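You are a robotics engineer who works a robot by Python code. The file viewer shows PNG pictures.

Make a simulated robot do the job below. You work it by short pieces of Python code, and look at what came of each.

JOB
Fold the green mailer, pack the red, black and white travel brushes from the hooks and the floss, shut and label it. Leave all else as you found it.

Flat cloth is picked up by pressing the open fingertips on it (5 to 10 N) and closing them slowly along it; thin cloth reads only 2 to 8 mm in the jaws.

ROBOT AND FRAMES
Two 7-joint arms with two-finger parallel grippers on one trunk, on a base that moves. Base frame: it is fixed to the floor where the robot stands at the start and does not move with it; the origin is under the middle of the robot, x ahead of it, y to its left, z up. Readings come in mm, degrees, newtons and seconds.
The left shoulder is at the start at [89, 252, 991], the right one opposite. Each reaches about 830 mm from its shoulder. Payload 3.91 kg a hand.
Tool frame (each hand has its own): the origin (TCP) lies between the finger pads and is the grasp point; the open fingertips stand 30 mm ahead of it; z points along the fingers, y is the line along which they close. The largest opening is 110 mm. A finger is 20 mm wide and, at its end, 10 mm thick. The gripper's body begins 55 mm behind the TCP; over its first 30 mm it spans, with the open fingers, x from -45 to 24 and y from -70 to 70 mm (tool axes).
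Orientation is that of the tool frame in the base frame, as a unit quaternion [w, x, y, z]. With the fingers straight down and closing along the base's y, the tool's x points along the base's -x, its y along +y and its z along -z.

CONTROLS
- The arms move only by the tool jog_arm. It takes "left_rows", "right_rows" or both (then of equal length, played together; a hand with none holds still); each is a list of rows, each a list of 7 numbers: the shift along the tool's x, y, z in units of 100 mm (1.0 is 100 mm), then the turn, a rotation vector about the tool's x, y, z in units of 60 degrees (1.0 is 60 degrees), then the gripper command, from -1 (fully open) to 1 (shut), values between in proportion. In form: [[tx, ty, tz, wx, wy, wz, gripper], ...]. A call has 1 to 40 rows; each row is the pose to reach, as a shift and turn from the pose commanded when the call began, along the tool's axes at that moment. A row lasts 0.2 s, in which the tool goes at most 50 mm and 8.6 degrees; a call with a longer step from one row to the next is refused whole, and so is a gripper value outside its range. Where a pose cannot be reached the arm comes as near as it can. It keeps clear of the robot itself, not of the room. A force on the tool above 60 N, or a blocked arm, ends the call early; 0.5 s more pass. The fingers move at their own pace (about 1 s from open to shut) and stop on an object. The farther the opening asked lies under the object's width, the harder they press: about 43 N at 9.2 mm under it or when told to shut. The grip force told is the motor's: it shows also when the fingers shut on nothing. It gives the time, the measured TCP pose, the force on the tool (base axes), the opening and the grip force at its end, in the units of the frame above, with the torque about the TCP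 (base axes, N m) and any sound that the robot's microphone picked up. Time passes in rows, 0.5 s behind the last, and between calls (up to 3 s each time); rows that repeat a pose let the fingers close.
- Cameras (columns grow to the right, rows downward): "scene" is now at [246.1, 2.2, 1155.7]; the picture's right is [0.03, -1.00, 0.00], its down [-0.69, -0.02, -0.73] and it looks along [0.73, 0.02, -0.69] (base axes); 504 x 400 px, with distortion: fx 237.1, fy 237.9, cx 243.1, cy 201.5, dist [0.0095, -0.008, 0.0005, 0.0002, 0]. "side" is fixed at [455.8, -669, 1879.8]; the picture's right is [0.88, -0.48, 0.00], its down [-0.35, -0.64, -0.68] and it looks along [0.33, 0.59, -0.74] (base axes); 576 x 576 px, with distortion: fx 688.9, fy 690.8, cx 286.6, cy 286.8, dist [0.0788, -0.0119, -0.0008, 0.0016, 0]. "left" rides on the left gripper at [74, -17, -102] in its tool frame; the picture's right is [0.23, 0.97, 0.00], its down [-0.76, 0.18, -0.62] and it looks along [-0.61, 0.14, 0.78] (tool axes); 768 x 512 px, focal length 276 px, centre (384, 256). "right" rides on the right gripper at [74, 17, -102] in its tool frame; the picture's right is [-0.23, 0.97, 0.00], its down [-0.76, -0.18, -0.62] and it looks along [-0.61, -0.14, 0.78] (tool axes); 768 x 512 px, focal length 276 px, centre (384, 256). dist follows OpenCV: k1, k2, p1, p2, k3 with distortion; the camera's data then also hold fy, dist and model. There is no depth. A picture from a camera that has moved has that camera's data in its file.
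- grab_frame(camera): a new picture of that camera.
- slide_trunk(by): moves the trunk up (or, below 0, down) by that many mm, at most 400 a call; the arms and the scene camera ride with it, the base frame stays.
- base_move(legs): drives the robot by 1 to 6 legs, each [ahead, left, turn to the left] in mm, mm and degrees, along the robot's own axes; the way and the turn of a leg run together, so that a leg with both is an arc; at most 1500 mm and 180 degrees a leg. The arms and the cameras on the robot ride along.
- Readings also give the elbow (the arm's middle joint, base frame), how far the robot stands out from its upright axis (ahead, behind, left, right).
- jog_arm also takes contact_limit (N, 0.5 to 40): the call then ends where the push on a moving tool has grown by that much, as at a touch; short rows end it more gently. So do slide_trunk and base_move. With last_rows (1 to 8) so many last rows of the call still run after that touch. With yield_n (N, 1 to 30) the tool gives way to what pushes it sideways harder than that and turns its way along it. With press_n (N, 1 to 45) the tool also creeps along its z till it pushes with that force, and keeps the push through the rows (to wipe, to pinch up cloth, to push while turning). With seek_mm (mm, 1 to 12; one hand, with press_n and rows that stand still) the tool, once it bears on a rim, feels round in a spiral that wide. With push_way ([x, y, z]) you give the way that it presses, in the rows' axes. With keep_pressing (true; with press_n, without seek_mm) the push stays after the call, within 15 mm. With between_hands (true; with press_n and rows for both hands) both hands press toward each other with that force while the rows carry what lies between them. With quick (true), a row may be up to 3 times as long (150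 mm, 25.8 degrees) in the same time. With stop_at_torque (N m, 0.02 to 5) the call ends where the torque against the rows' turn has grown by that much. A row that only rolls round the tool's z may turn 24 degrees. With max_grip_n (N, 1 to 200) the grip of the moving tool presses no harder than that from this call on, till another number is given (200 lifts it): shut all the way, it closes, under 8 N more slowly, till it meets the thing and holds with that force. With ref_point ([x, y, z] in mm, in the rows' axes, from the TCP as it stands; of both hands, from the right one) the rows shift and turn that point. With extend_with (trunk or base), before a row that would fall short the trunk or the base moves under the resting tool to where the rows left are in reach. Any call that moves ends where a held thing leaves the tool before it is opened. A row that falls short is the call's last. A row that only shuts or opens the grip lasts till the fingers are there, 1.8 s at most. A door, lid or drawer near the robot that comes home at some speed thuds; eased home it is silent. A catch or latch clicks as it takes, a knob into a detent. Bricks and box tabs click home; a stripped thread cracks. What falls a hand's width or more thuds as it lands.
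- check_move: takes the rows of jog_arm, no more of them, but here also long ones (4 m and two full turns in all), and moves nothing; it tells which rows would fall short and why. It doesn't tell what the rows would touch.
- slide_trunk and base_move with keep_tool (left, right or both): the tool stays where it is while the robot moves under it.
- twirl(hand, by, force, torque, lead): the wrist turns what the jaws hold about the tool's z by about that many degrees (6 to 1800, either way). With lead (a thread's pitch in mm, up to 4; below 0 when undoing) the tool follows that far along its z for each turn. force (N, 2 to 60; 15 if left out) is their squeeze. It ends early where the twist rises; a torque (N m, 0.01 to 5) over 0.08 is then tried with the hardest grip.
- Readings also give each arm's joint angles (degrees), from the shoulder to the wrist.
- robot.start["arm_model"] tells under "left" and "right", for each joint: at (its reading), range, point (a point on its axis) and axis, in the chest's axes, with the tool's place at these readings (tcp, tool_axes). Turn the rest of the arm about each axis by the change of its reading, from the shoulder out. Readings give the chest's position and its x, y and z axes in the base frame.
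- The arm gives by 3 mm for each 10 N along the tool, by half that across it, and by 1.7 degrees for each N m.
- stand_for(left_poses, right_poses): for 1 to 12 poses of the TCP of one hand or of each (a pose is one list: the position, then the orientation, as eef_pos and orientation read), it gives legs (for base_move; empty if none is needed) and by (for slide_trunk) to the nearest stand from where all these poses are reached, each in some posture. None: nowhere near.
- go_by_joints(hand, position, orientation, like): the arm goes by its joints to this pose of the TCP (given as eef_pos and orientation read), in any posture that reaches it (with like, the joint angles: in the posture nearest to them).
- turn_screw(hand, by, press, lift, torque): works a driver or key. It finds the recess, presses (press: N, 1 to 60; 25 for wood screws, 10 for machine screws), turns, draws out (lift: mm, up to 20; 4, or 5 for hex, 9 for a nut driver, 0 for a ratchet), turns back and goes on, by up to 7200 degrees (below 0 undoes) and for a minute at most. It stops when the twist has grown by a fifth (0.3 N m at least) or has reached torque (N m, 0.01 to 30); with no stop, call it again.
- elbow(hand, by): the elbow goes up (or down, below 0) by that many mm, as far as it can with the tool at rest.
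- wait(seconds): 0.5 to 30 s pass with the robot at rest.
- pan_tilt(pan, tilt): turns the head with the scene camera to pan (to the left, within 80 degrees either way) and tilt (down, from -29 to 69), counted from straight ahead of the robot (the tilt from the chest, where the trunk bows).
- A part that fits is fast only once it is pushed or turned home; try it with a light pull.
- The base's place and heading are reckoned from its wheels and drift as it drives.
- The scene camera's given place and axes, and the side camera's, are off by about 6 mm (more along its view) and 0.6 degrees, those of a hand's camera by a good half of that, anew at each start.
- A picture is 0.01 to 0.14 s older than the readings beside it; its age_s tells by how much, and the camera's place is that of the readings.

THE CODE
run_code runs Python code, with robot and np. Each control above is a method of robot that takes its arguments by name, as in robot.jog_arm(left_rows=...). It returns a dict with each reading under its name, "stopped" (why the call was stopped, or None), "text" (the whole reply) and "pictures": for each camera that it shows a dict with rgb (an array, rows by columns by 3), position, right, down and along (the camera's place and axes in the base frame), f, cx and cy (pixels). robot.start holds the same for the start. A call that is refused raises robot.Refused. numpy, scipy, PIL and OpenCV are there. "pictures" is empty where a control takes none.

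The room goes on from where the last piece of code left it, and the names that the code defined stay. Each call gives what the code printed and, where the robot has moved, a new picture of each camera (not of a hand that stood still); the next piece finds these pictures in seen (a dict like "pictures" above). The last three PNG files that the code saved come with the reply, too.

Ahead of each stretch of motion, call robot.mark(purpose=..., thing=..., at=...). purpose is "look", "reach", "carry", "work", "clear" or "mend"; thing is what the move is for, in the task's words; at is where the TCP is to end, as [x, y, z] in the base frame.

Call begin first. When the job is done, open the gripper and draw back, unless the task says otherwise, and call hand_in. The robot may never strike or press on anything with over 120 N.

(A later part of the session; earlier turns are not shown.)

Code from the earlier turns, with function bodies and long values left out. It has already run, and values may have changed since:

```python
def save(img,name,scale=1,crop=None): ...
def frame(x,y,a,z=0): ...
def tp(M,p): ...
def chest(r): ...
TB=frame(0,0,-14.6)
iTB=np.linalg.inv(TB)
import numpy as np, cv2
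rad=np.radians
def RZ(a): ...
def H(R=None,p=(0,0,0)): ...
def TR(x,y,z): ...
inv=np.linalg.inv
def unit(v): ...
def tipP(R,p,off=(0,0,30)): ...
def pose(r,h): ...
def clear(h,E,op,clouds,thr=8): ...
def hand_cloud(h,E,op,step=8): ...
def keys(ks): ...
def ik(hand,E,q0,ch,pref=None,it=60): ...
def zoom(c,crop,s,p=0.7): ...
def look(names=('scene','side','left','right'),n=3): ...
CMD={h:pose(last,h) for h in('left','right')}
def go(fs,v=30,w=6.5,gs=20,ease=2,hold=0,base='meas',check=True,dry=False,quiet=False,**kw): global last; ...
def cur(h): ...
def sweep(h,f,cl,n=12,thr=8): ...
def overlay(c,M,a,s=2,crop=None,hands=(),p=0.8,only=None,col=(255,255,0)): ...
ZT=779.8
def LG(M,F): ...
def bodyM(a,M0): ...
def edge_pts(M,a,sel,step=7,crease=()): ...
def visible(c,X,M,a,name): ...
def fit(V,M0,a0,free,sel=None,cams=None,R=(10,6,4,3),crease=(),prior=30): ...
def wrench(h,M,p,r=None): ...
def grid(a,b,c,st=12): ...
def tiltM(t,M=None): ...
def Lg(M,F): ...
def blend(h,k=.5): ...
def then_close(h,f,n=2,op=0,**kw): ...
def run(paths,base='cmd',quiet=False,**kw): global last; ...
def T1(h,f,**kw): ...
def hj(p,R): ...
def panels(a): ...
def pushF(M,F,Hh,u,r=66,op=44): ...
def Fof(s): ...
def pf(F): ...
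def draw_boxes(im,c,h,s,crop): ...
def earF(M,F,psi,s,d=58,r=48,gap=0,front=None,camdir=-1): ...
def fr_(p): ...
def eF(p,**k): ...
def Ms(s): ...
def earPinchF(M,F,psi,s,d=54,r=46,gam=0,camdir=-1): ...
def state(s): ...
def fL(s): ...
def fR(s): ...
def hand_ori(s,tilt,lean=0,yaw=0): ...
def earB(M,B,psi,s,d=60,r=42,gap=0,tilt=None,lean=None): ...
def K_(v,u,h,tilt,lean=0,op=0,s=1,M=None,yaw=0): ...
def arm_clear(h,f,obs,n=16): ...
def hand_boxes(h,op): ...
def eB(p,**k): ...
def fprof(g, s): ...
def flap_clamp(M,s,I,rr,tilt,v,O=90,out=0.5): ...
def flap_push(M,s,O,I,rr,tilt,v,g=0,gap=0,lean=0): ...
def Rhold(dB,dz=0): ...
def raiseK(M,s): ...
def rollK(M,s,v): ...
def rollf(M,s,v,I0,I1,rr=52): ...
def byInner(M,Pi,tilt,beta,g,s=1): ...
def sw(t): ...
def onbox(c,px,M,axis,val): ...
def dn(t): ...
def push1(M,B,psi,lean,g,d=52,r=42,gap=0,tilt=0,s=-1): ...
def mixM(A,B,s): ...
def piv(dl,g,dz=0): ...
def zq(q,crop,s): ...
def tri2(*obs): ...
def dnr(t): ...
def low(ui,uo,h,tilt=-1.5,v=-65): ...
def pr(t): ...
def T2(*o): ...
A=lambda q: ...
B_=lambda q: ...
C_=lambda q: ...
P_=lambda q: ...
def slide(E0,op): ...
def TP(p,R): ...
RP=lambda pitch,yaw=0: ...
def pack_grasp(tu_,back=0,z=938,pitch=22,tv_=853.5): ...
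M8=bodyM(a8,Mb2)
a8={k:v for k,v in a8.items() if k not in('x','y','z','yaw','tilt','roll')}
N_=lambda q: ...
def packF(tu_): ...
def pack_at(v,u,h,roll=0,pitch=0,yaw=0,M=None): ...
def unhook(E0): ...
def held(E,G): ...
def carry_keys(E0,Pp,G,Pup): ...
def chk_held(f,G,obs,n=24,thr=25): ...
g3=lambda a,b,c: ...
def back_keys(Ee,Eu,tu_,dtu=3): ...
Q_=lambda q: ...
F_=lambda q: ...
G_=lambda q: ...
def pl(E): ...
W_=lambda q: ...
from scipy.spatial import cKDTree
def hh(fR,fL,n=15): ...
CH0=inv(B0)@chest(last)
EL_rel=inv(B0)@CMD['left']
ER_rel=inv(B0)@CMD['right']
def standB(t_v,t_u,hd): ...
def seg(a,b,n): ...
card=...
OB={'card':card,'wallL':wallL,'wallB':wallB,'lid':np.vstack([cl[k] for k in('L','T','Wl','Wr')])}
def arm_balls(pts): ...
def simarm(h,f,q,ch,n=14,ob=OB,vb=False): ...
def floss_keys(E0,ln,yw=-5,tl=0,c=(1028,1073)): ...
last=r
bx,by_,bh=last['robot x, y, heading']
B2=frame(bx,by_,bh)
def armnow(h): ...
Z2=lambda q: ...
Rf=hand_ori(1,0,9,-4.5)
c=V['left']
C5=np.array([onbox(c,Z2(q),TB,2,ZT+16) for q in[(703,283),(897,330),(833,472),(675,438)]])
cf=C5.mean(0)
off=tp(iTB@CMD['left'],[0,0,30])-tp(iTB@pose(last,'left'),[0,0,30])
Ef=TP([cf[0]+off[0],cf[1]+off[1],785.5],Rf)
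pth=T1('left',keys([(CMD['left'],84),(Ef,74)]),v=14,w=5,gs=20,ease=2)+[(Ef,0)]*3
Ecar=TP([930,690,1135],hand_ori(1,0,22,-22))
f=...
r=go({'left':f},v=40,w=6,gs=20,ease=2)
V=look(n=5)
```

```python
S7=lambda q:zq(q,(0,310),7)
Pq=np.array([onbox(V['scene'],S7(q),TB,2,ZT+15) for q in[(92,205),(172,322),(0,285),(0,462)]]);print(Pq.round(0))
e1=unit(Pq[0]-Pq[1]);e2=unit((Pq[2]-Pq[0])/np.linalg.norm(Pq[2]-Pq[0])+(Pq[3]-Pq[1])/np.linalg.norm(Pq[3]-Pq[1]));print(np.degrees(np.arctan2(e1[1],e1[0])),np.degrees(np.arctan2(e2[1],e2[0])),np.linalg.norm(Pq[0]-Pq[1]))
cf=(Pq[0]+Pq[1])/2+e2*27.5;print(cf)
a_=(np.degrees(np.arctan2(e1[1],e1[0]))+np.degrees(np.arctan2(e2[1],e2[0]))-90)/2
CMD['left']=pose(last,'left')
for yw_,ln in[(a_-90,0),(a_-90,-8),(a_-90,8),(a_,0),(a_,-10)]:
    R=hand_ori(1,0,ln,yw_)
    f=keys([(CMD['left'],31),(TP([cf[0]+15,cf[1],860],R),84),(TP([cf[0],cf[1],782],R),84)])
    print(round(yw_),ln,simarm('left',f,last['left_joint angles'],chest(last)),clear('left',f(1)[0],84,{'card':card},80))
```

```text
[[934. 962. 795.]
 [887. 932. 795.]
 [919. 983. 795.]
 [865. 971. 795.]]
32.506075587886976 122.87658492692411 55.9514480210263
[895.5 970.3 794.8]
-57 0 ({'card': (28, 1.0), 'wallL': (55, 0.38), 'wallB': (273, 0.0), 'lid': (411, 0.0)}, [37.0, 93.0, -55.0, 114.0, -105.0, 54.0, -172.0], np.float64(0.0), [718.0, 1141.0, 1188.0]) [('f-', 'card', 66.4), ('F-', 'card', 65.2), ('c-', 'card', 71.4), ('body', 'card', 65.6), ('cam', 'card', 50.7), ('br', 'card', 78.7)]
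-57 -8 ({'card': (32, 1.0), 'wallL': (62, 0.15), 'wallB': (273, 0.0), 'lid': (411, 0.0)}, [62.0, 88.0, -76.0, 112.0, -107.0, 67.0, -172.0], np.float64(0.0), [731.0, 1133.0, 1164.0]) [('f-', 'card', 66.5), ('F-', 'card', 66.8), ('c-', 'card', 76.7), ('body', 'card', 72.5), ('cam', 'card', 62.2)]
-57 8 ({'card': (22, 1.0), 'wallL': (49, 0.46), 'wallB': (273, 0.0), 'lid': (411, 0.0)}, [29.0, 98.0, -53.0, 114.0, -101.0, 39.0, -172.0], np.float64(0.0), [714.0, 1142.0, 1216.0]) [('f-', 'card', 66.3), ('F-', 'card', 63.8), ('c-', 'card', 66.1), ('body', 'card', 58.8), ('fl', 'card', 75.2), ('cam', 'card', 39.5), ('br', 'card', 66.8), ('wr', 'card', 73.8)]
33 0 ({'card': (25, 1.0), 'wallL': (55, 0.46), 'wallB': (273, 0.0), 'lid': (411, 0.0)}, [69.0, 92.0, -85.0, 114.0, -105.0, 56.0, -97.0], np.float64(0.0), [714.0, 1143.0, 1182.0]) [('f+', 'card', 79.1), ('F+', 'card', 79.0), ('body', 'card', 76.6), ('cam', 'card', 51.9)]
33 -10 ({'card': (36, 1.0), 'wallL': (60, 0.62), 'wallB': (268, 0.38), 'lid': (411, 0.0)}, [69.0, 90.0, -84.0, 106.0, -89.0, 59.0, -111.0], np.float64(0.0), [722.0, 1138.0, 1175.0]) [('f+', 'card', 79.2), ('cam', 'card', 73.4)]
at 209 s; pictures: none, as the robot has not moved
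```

```python
Rf=hand_ori(1,0,-9,a_)
f=keys([(CMD['left'],31),(TP([cf[0]+35,cf[1]-5,905],hand_ori(1,0,-3,a_-12)),80),(TP([cf[0]+7,cf[1]+4,835],Rf),86)])
print(simarm('left',f,last['left_joint angles'],chest(last)))
robot.mark(purpose='mend',thing='floss',at=TP([cf[0],cf[1],782],Rf)[:3,3].tolist())
r=go({'left':f},v=28,w=6,gs=20,ease=2)
print(armnow('left'),tp(iTB@pose(last,'left'),[0,0,30]))
V=look(n=4);c=V['left'];save(c['rgb'],'b.png',2)
```

```text
({'card': (54, 1.0), 'wallL': (59, 0.77), 'wallB': (273, 0.0), 'lid': (411, 0.0)}, [72.0, 95.0, -80.0, 110.0, -87.0, 66.0, -111.0], np.float64(0.0), [705.0, 1147.0, 1195.0])
left 11 rows; off target (tool) [-1.3 -0.6  0.1] [-0.1 -0.1  0.3] q [  70.   95.  -77.  109.  -87.   66. -111.]
   time: 211.9
   left_eef_pos: [1124.8, 716.6, 864.3]
   left_orientation: [-0.077, -0.154, 0.985, -0.012]
   left_wrist_force: [0.0, 0.5, -0.8]
   left_torque: [0.0, 0.01, 0.01]
   left_finger_gap: 86.0
   left_finger_force: 0.1
({'card': 56, 'wallL': 63, 'wallB': 287, 'lid': 409}, array([ 705., 1144., 1197.])) [903.9 974.5 834.7]
at 212 s; pictures: scene, left, side, b.png
```

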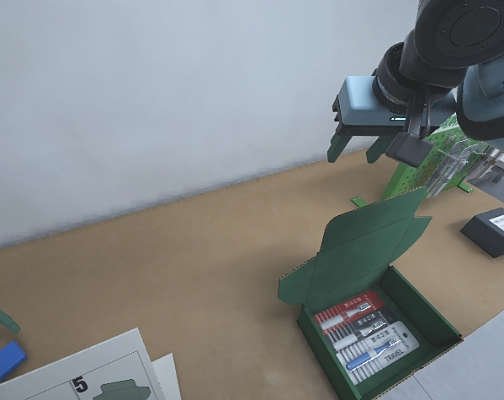

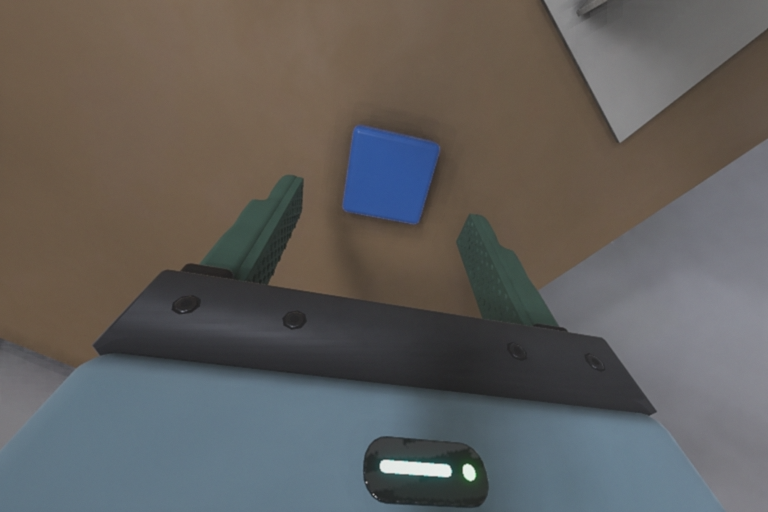

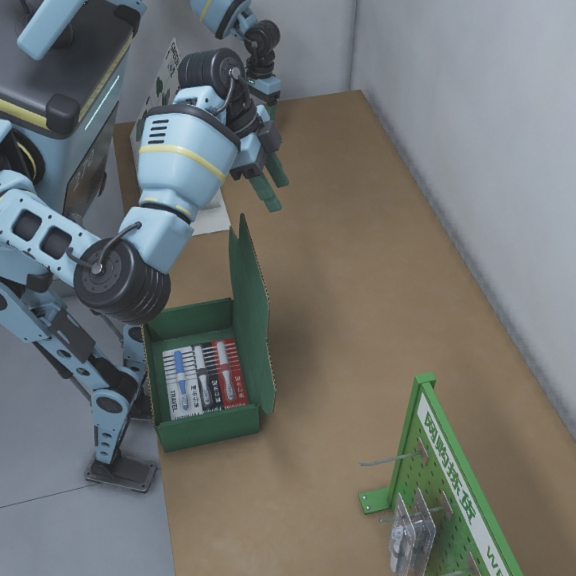

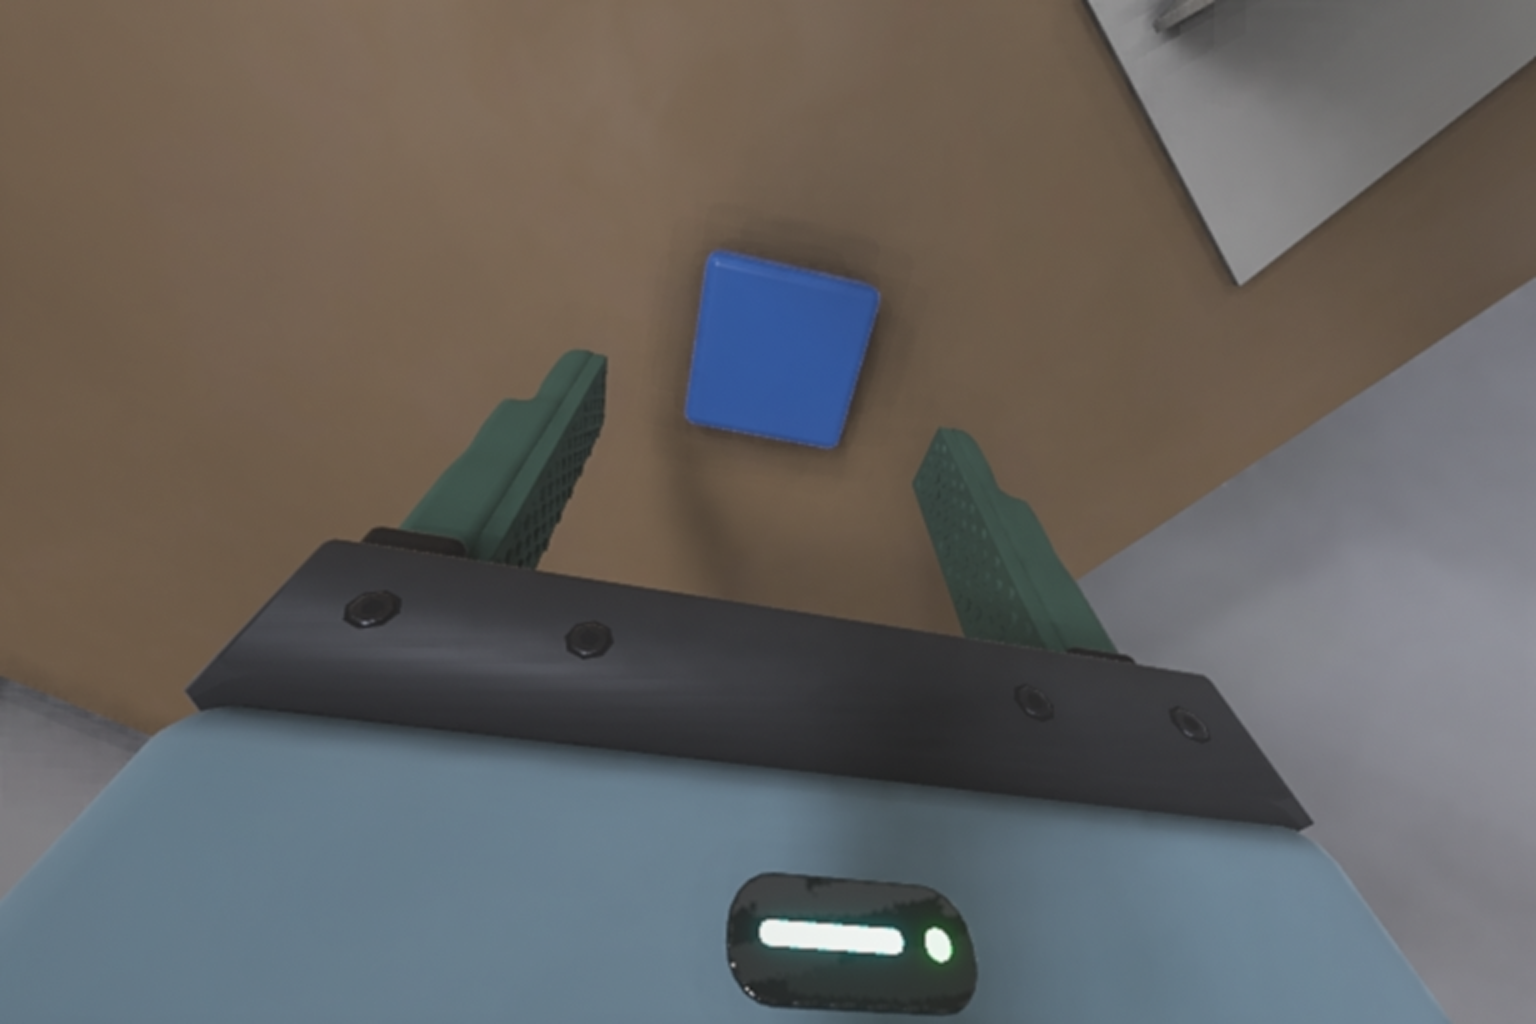

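```python
print(T2((V['scene'],S7((92,205))),(c,Z2((684,423)))),T2((V['scene'],S7((172,322))),(c,Z2((711,258)))))
C6=np.array([onbox(c,Z2(q),TB,2,ZT+15) for q in[(709,257),(882,295),(838,451),(683,423)]]);cf=C6.mean(0);print(C6.round(1),cf)
e=(C6[2]-C6[1]+C6[3]-C6[0])/2;e2=(C6[1]-C6[0]+C6[2]-C6[3])/2;yw=(np.degrees(np.arctan2(e[1],e[0]))+np.degrees(np.arctan2(e2[1],e2[0]))-90)/2;print(yw,np.linalg.norm(e),np.linalg.norm(e2))
Rf=hand_ori(1,0,-7,yw+.3)
E1=TP([cf[0]-1,cf[1],792],Rf);E2=TP([cf[0]-1,cf[1],777],Rf)
print(simarm('left',keys([(CMD['left'],86),(E1,74),(E2,72)]),last['left_joint angles'],chest(last)))
r=go({'left':keys([(CMD['left'],86),(E1,74)])},v=16,w=5,gs=20,ease=1,quiet=True)
r=run({'left':[(mixM(E1,E2,t),74) for t in np.linspace(0,1,7)[1:]]},contact_limit=2.5)
print(tp(iTB@pose(last,'left'),[0,0,30]),min(tp(iTB@pose(last,'left'),[x,y,30])[2] for x in(-10,10) for y in(-42,42)),armnow('left'))
```

```text
(array([933.8, 963.6, 793.3]), np.float64(1.2)) (array([888.5, 935.3, 790.4]), np.float64(0.7))
[[ 887.7  935.   794.8]
 [ 857.9  979.9  794.8]
 [ 902.  1009.6  794.8]
 [ 932.4  963.6  794.8]] [895.  972.  794.8]
33.390590048324256 53.06514896633808 54.493140397034374
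({'card': (31, 1.0), 'wallL': (62, 0.0), 'wallB': (289, 0.0), 'lid': (409, 0.0)}, [65.0, 91.0, -82.0, 108.0, -94.0, 56.0, -107.0], np.float64(0.0), [720.0, 1138.0, 1179.0])
left 4 rows; off target (tool) [-0.3 -1.3  0. ] [ 0.4  0.2 -0. ] q [  66.   92.  -80.  109.  -93.   58. -107.]
left 6 rows; off target (tool) [-0.4  0.2 -5.4] [0.3 0.  0.1] q [  64.   92.  -81.  108.  -93.   56. -107.]
   time: 214.9
   left_eef_pos: [1114.5, 717.0, 812.1]
   left_orientation: [-0.06, -0.165, 0.984, -0.013]
   left_wrist_force: [0.7, -1.0, -0.2]
   left_torque: [-0.01, 0.03, -0.01]
   left_finger_gap: 74.2
   left_finger_force: 0.1
   stopped in row 6 (left hand): the force on the tool changed by as much as was asked; the commanded pose now lies on the row's line, as far along as the tool got
[894.8 972.6 782.3] 780.8585809357018 ({'card': 33, 'wallL': 68, 'wallB': 304, 'lid': 409}, array([ 717., 1138., 1180.]))
at 215 s; pictures: scene, left, side
```

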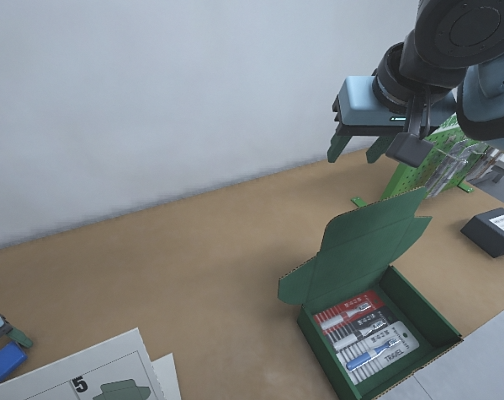

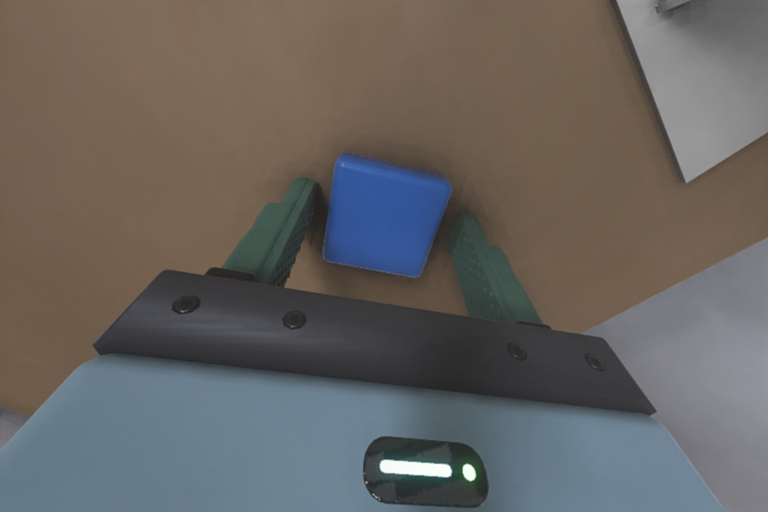

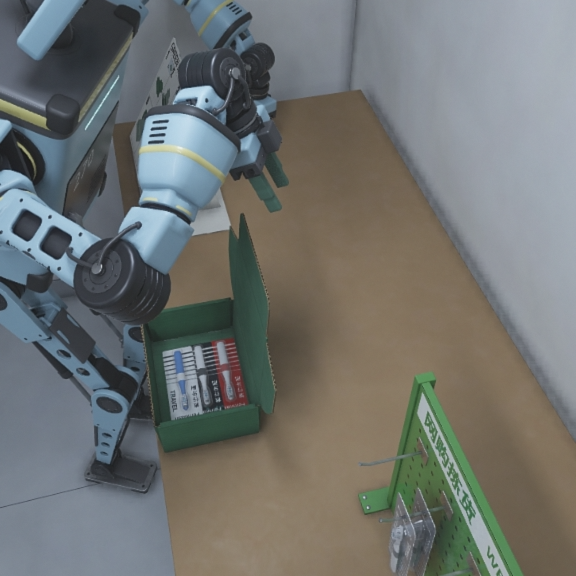

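```python
E=TR(0,0,-0.5)@CMD['left']
r=run({'left':[(E,0)]*4},max_grip_n=24)
Va=look(('left',),2)
r=run({'left':[(TR(0,0,z)@E,0) for z in(4,12,20,24)]})
Vb2=look(('left',),2)
save(np.hstack([zoom(Va['left'],(290,130,490,300),4,p=.6),zoom(Vb2['left'],(290,130,490,300),4,p=.6)]),'a.png')
```

```text
left 4 rows; off target (tool) [ 0.6 -0.1 -0.4] [-0.  0. -0.] q [  64.   92.  -81.  108.  -93.   56. -107.]
   time: 216.7
   left_eef_pos: [1114.0, 716.7, 812.1]
   left_orientation: [-0.06, -0.165, 0.984, -0.013]
   left_wrist_force: [0.3, 0.4, -0.5]
   left_mean force: [0.49, -0.08, 0.06]
   left_torque: [-0.02, -0.03, 0.01]
   left_finger_gap: 53.9
   left_finger_force: 25.0
left 4 rows; off target (tool) [ 1.4 -0.1  1.2] [-0.  0. -0.] q [  66.   94.  -79.  110.  -92.   59. -107.]
   time: 217.7
   left_eef_pos: [1113.1, 716.4, 834.6]
   left_orientation: [-0.06, -0.165, 0.984, -0.013]
   left_wrist_force: [-0.3, 0.3, -0.1]
   left_torque: [0.03, -0.03, -0.02]
   left_finger_gap: 53.9
   left_finger_force: 25.0
at 218 s; pictures: scene, left, side, a.png
```

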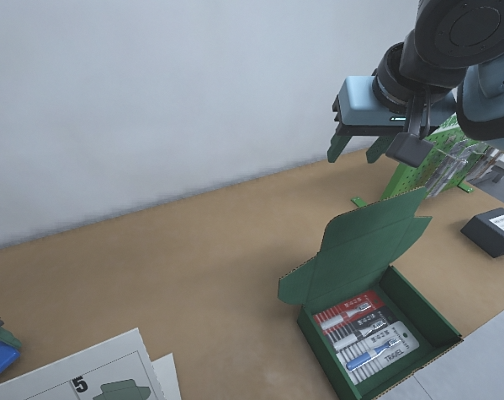

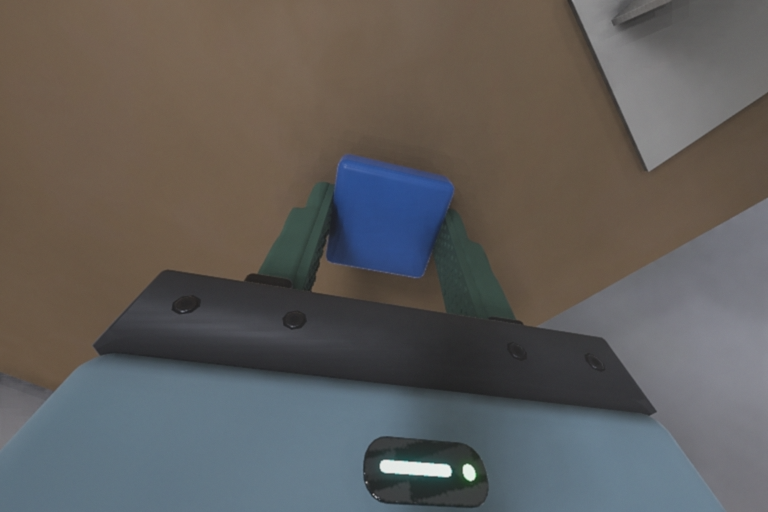

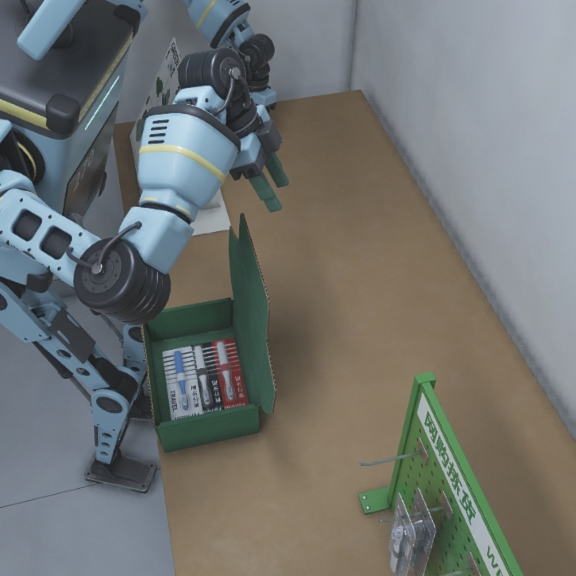

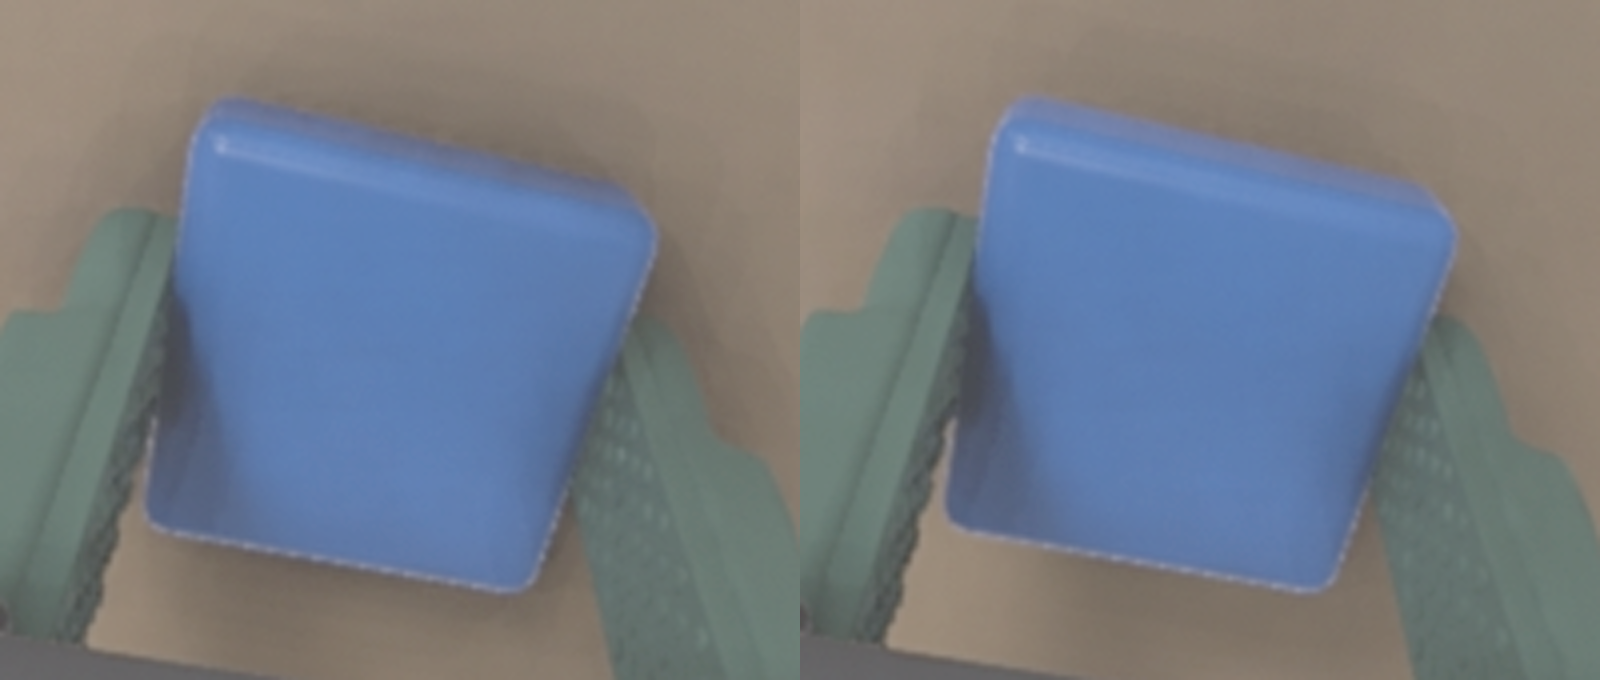

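```python
Gf=inv(pose(last,'left'))@TB@H(RZ(yw),[cf[0],cf[1],780+22.5])   # floss bottom centre in the tool frame
Ecar=TP([950,690,1135],hand_ori(1,0,18,-18))
f=keys([(CMD['left'],0),(TP([925,945,900],hand_ori(1,0,-1,24)),0),(TP([960,830,1045],hand_ori(1,0,10,2)),0),(Ecar,0)])
print(simarm('left',f,last['left_joint angles'],chest(last)));sweep('left',f,OB,n=10,thr=60)
robot.mark(purpose='carry',thing='floss',at=tp(TB,[640,240,830]).tolist())
r=go({'left':f},v=28,w=4.5,gs=20,ease=3)
print(armnow('left'))
Vb3=look(('left',),2)
save(np.hstack([zoom(Va['left'],(290,130,490,300),4,p=.6),zoom(Vb3['left'],(290,130,490,300),4,p=.6)]),'a.png')
```

```text
({'card': (41, 0.0), 'wallL': (62, 0.08), 'wallB': (292, 0.23), 'lid': (405, 1.0)}, [124.0, 57.0, -78.0, 119.0, -89.0, 100.0, -112.0], np.float64(0.0), [855.0, 1003.0, 1248.0])
left 20 rows; off target (tool) [-1.4 -0.7  1.4] [-0.2 -0.   0. ] q [ 116.   55.  -68.  119.  -92.  105. -112.]
   time: 222.1
   left_eef_pos: [1086.6, 431.7, 1162.6]
   left_orientation: [0.151, 0.277, 0.948, -0.042]
   left_wrist_force: [-0.8, 0.2, -0.6]
   left_torque: [-0.01, 0.01, 0.0]
   left_finger_gap: 53.9
   left_finger_force: 25.6
({'card': 106, 'wallL': 214, 'wallB': 334, 'lid': 404}, array([ 864.,  990., 1221.]))
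at 222 s; pictures: scene, left, side, a.png
```

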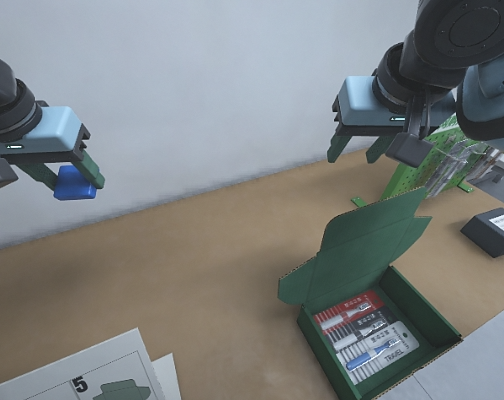

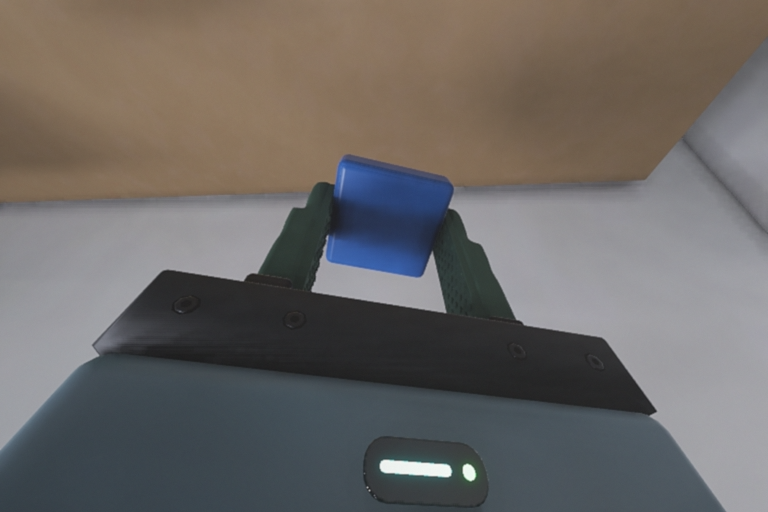

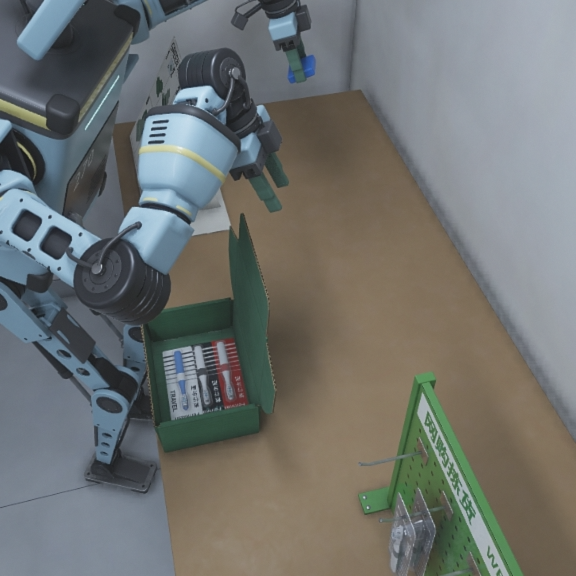

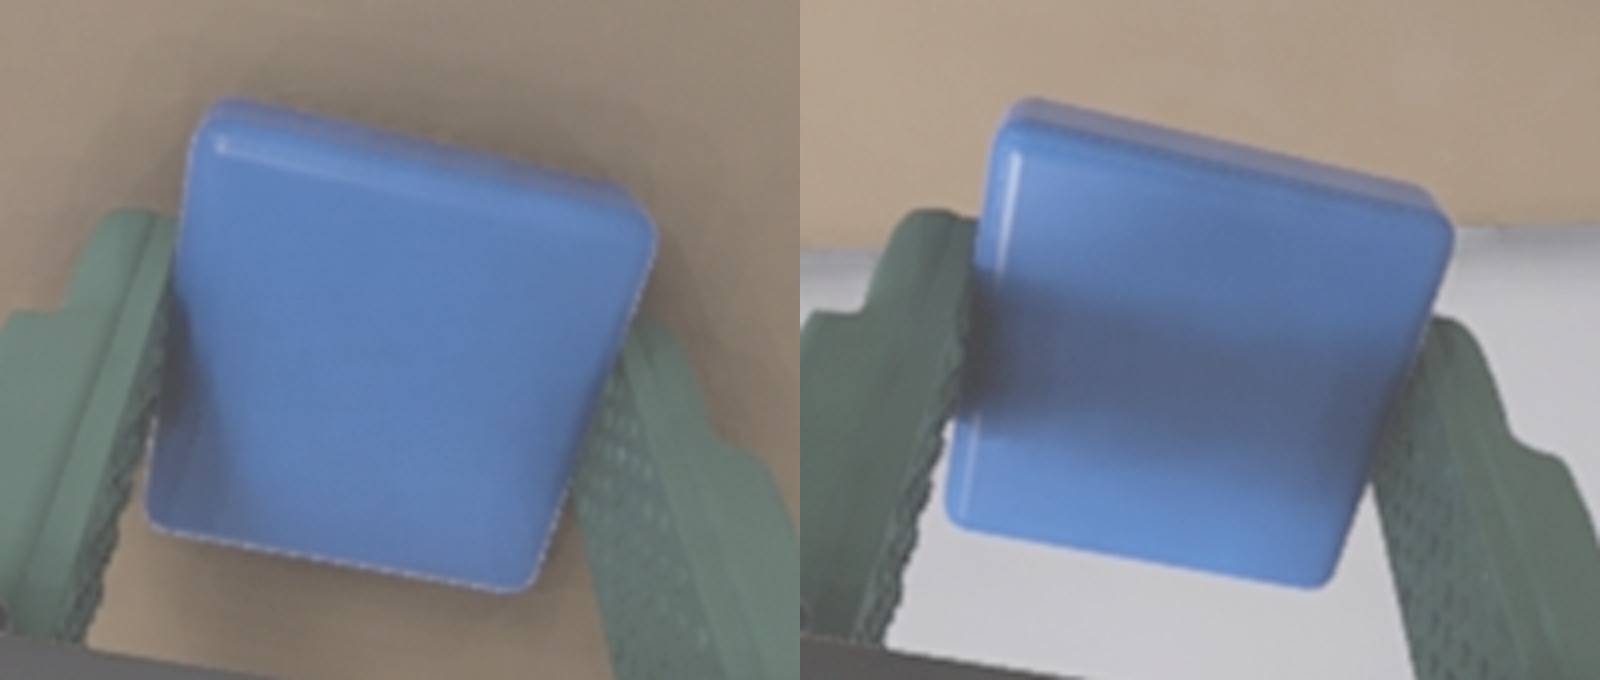

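```python
def wingE(M,s,W,al,B=85.5,gam=35,cam=1,x0=116,y0=52,back=0):
    n='l' if s>0 else 'r';a={'B':B,'L':90-B+al,'W'+n:W};P=M@panels(a)['W'+n][0]
    c_,s_=np.cos(rad(gam)),np.sin(rad(gam));z=np.array([-c_,-s*s_,0]);x=cam*np.array([-s_,s*c_,0]);R=np.c_[x,np.cross(z,x),z]
    return P@tipP(R,[x0,s*y0,0])@TR(0,0,-back)
def wing_path(M,s,cam,gam=35):
    return lambda t:(wingE(M,s,np.interp(t,[0,.6,1],[0,92,92]),np.interp(t,[0,.5,1],[-5,0,50]),cam=cam,gam=gam),0)
def track(h,f,q,ch,n=12,pre=None):
    out=[]
    if pre is not None:
        for t in np.linspace(0,1,10): q=ik(h,mixM(pre,f(0)[0],t),q,ch,it=12)[0]
    for t in np.linspace(0,1,n):
        q,e1,e2,pts=ik(h,f(t)[0],q,ch,it=20);out.append((np.round(q).astype(int).tolist(),round(e1,1),round(e2,1),tp(iTB,pts[3]).round(0).tolist()))
    return out
for sv in(120,160):
  Bn=standB(sv,240,0);ch=Bn@CH0
  for h,s,rel in(('left',1,EL_rel),('right',-1,ER_rel)):
    for cam in(1,-1):
        o=track(h,wing_path(M8,s,cam),[121,44,-67,111,-100,103,-117] if s>0 else [112,35,-59,113,77,-112,70],ch,n=6,pre=Bn@rel)
        print(sv,h,cam);[print('    ',x) for x in(o[0],o[2],o[3],o[5])]
```

```text
120 left 1
     ([90, 25, -49, 55, -89, 94, -172], np.float64(0.1), np.float64(71.7), [468.0, 612.0, 1104.0])
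     ([92, 43, -71, 110, -120, 71, -144], np.float64(0.0), np.float64(0.0), [419.0, 700.0, 1117.0])
     ([90, 34, -80, 120, -150, 92, -98], np.float64(0.0), np.float64(0.0), [445.0, 653.0, 1096.0])
     ([117, -6, -147, 120, -164, 111, -14], np.float64(54.6), np.float64(10.1), [499.0, 438.0, 1202.0])
120 left -1
     ([101, 30, -76, 55, -68, 83, -66], np.float64(0.0), np.float64(0.0), [469.0, 632.0, 1150.0])
     ([105, 45, -88, 110, -115, 62, 41], np.float64(0.0), np.float64(0.0), [423.0, 707.0, 1169.0])
     ([101, 35, -92, 120, -146, 86, 90], np.float64(0.0), np.float64(0.0), [456.0, 656.0, 1143.0])
     ([116, -5, -147, 119, -164, 111, 163], np.float64(41.2), np.float64(9.1), [500.0, 448.0, 1196.0])
120 right 1
     ([97, 30, -68, 57, 106, -85, -63], np.float64(0.0), np.float64(0.0), [465.0, -156.0, 1136.0])
     ([97, 45, -78, 111, 61, -68, 39], np.float64(0.0), np.float64(0.0), [420.0, -227.0, 1138.0])
     ([92, 34, -82, 121, 31, -92, 84], np.float64(0.0), np.float64(0.0), [447.0, -175.0, 1104.0])
     ([74, 32, -106, 119, -39, -97, 105], np.float64(0.0), np.float64(0.0), [401.0, -167.0, 1009.0])
120 right -1
     ([100, 31, -75, 57, 111, -83, 116], np.float64(0.0), np.float64(0.0), [466.0, -160.0, 1148.0])
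     ([61, 21, -27, 111, 38, -100, 172], np.float64(3.4), np.float64(20.6), [394.0, -120.0, 971.0])
     ([36, -23, -10, 121, -30, -93, 172], np.float64(23.6), np.float64(7.1), [281.0, 123.0, 908.0])
     ([-2, -23, -9, 119, -9, -12, 162], np.float64(12.9), np.float64(4.3), [78.0, 122.0, 901.0])
160 left 1
     ([84, 31, -46, 71, -89, 94, -172], np.float64(0.1), np.float64(63.7), [484.0, 643.0, 1079.0])
     ([90, 47, -70, 119, -122, 74, -139], np.float64(0.0), np.float64(0.0), [445.0, 715.0, 1114.0])
     ([90, 35, -82, 128, -151, 96, -93], np.float64(0.0), np.float64(0.0), [482.0, 658.0, 1096.0])
     ([115, -10, -147, 125, -164, 115, -11], np.float64(63.9), np.float64(12.3), [536.0, 420.0, 1190.0])
160 left -1
     ([100, 38, -77, 71, -68, 79, -59], np.float64(0.0), np.float64(0.0), [486.0, 673.0, 1147.0])
     ([104, 49, -88, 119, -119, 64, 47], np.float64(0.0), np.float64(0.0), [450.0, 721.0, 1167.0])
     ([100, 35, -92, 128, -147, 92, 94], np.float64(0.0), np.float64(0.0), [492.0, 660.0, 1138.0])
     ([113, -7, -147, 124, -164, 115, 165], np.float64(48.7), np.float64(10.6), [538.0, 434.0, 1183.0])
160 right 1
     ([95, 38, -68, 73, 106, -82, -56], np.float64(0.0), np.float64(0.0), [482.0, -194.0, 1128.0])
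     ([95, 48, -77, 119, 59, -71, 44], np.float64(0.0), np.float64(0.0), [446.0, -241.0, 1135.0])
     ([91, 35, -83, 128, 29, -97, 89], np.float64(0.0), np.float64(0.0), [484.0, -179.0, 1100.0])
     ([70, 33, -107, 123, -44, -101, 102], np.float64(0.0), np.float64(0.0), [427.0, -169.0, 994.0])
160 right -1
     ([99, 39, -76, 73, 111, -79, 123], np.float64(0.0), np.float64(0.0), [483.0, -198.0, 1145.0])
     ([56, 21, -25, 119, 37, -104, 172], np.float64(3.9), np.float64(22.8), [415.0, -122.0, 953.0])
     ([30, -23, -15, 128, -32, -95, 172], np.float64(19.2), np.float64(6.8), [289.0, 125.0, 899.0])
     ([-11, -23, -12, 123, -8, -10, 160], np.float64(8.7), np.float64(3.4), [77.0, 123.0, 918.0])
at 222 s; pictures: none, as the robot has not moved
```

```python
bx,by_,bh=last['robot x, y, heading'];B2=frame(bx,by_,bh)
def arc_to(Bn,Bt):
    D=inv(Bn)@Bt;th=np.arctan2(D[1,0],D[0,0]);k=1 if abs(th)<1e-3 else (th/2)/np.sin(th/2)
    d=RZ(-np.degrees(th)/2)@D[:3,3]*k;return [float(d[0]),float(d[1]),float(np.degrees(th))]
leg=arc_to(B2,standB(122,232,0.7));print(leg)
# clearance of hands along the arc
for t in np.linspace(0,1,9):
    th=rad(leg[2]*t);k=1 if t==0 else np.sin(th/2)/(th/2)
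    Bt=B2@H(RZ(leg[2]*t),RZ(leg[2]*t/2)@np.array([leg[0],leg[1],0])*t*k);D=Bt@inv(B2)
    print(tp(iTB@D@pose(last,'left'),[0,0,30]).round(0),clear('left',D@pose(last,'left'),55,OB,45),clear('right',D@pose(last,'right'),50,OB,45))
```

```text
[-217.8848106454836, -457.5305613363169, 24.4]
[ 952.  689. 1134.] [] []
[ 901.  674. 1134.] [] []
[ 851.  657. 1134.] [] []
[ 803.  637. 1134.] [] []
[ 755.  614. 1134.] [] []
[ 709.  589. 1134.] [] []
[ 664.  562. 1134.] [] []
[ 621.  532. 1134.] [] []
[ 579.  500. 1134.] [] []
at 222 s; pictures: none, as the robot has not moved
```

```python
r=robot.base_move(legs=[leg]);last=r
bx,by_,bh=last['robot x, y, heading'];B3=frame(bx,by_,bh);print(r['stopped'],tp(iTB,B3[:3,3]),bh+14.6,r.get('heard'),last['left_finger_gap'])
for h in('left','right'): CMD[h]=B3@inv(B2)@CMD[h]
V=look(n=4)
a9=fit(V,M8,a8,['x','y','yaw'],cams=['scene','left','right'],R=(16,10,6,4,3))
save(overlay(V['scene'],bodyM(a9,M8),a9,3,only=('base','F','B','L','T','Wl','Wr','Ol','Or')),'a.png')
save(overlay(V['right'],bodyM(a9,M8),a9,2,only=('base','F','B','L','T','Wl','Wr','Ol','Or')),'b.png')
```

```text
None [129.3 241.1   0. ] 1.299999999999999 None 53.9
{'x': '6.6±0.2', 'y': '8.6±0.3', 'yaw': '0.9±0.1'} {'scene': 201, 'left': 75, 'right': 106} inl 0.88
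at 227 s; pictures: scene, right, left, side, a.png, b.png
```

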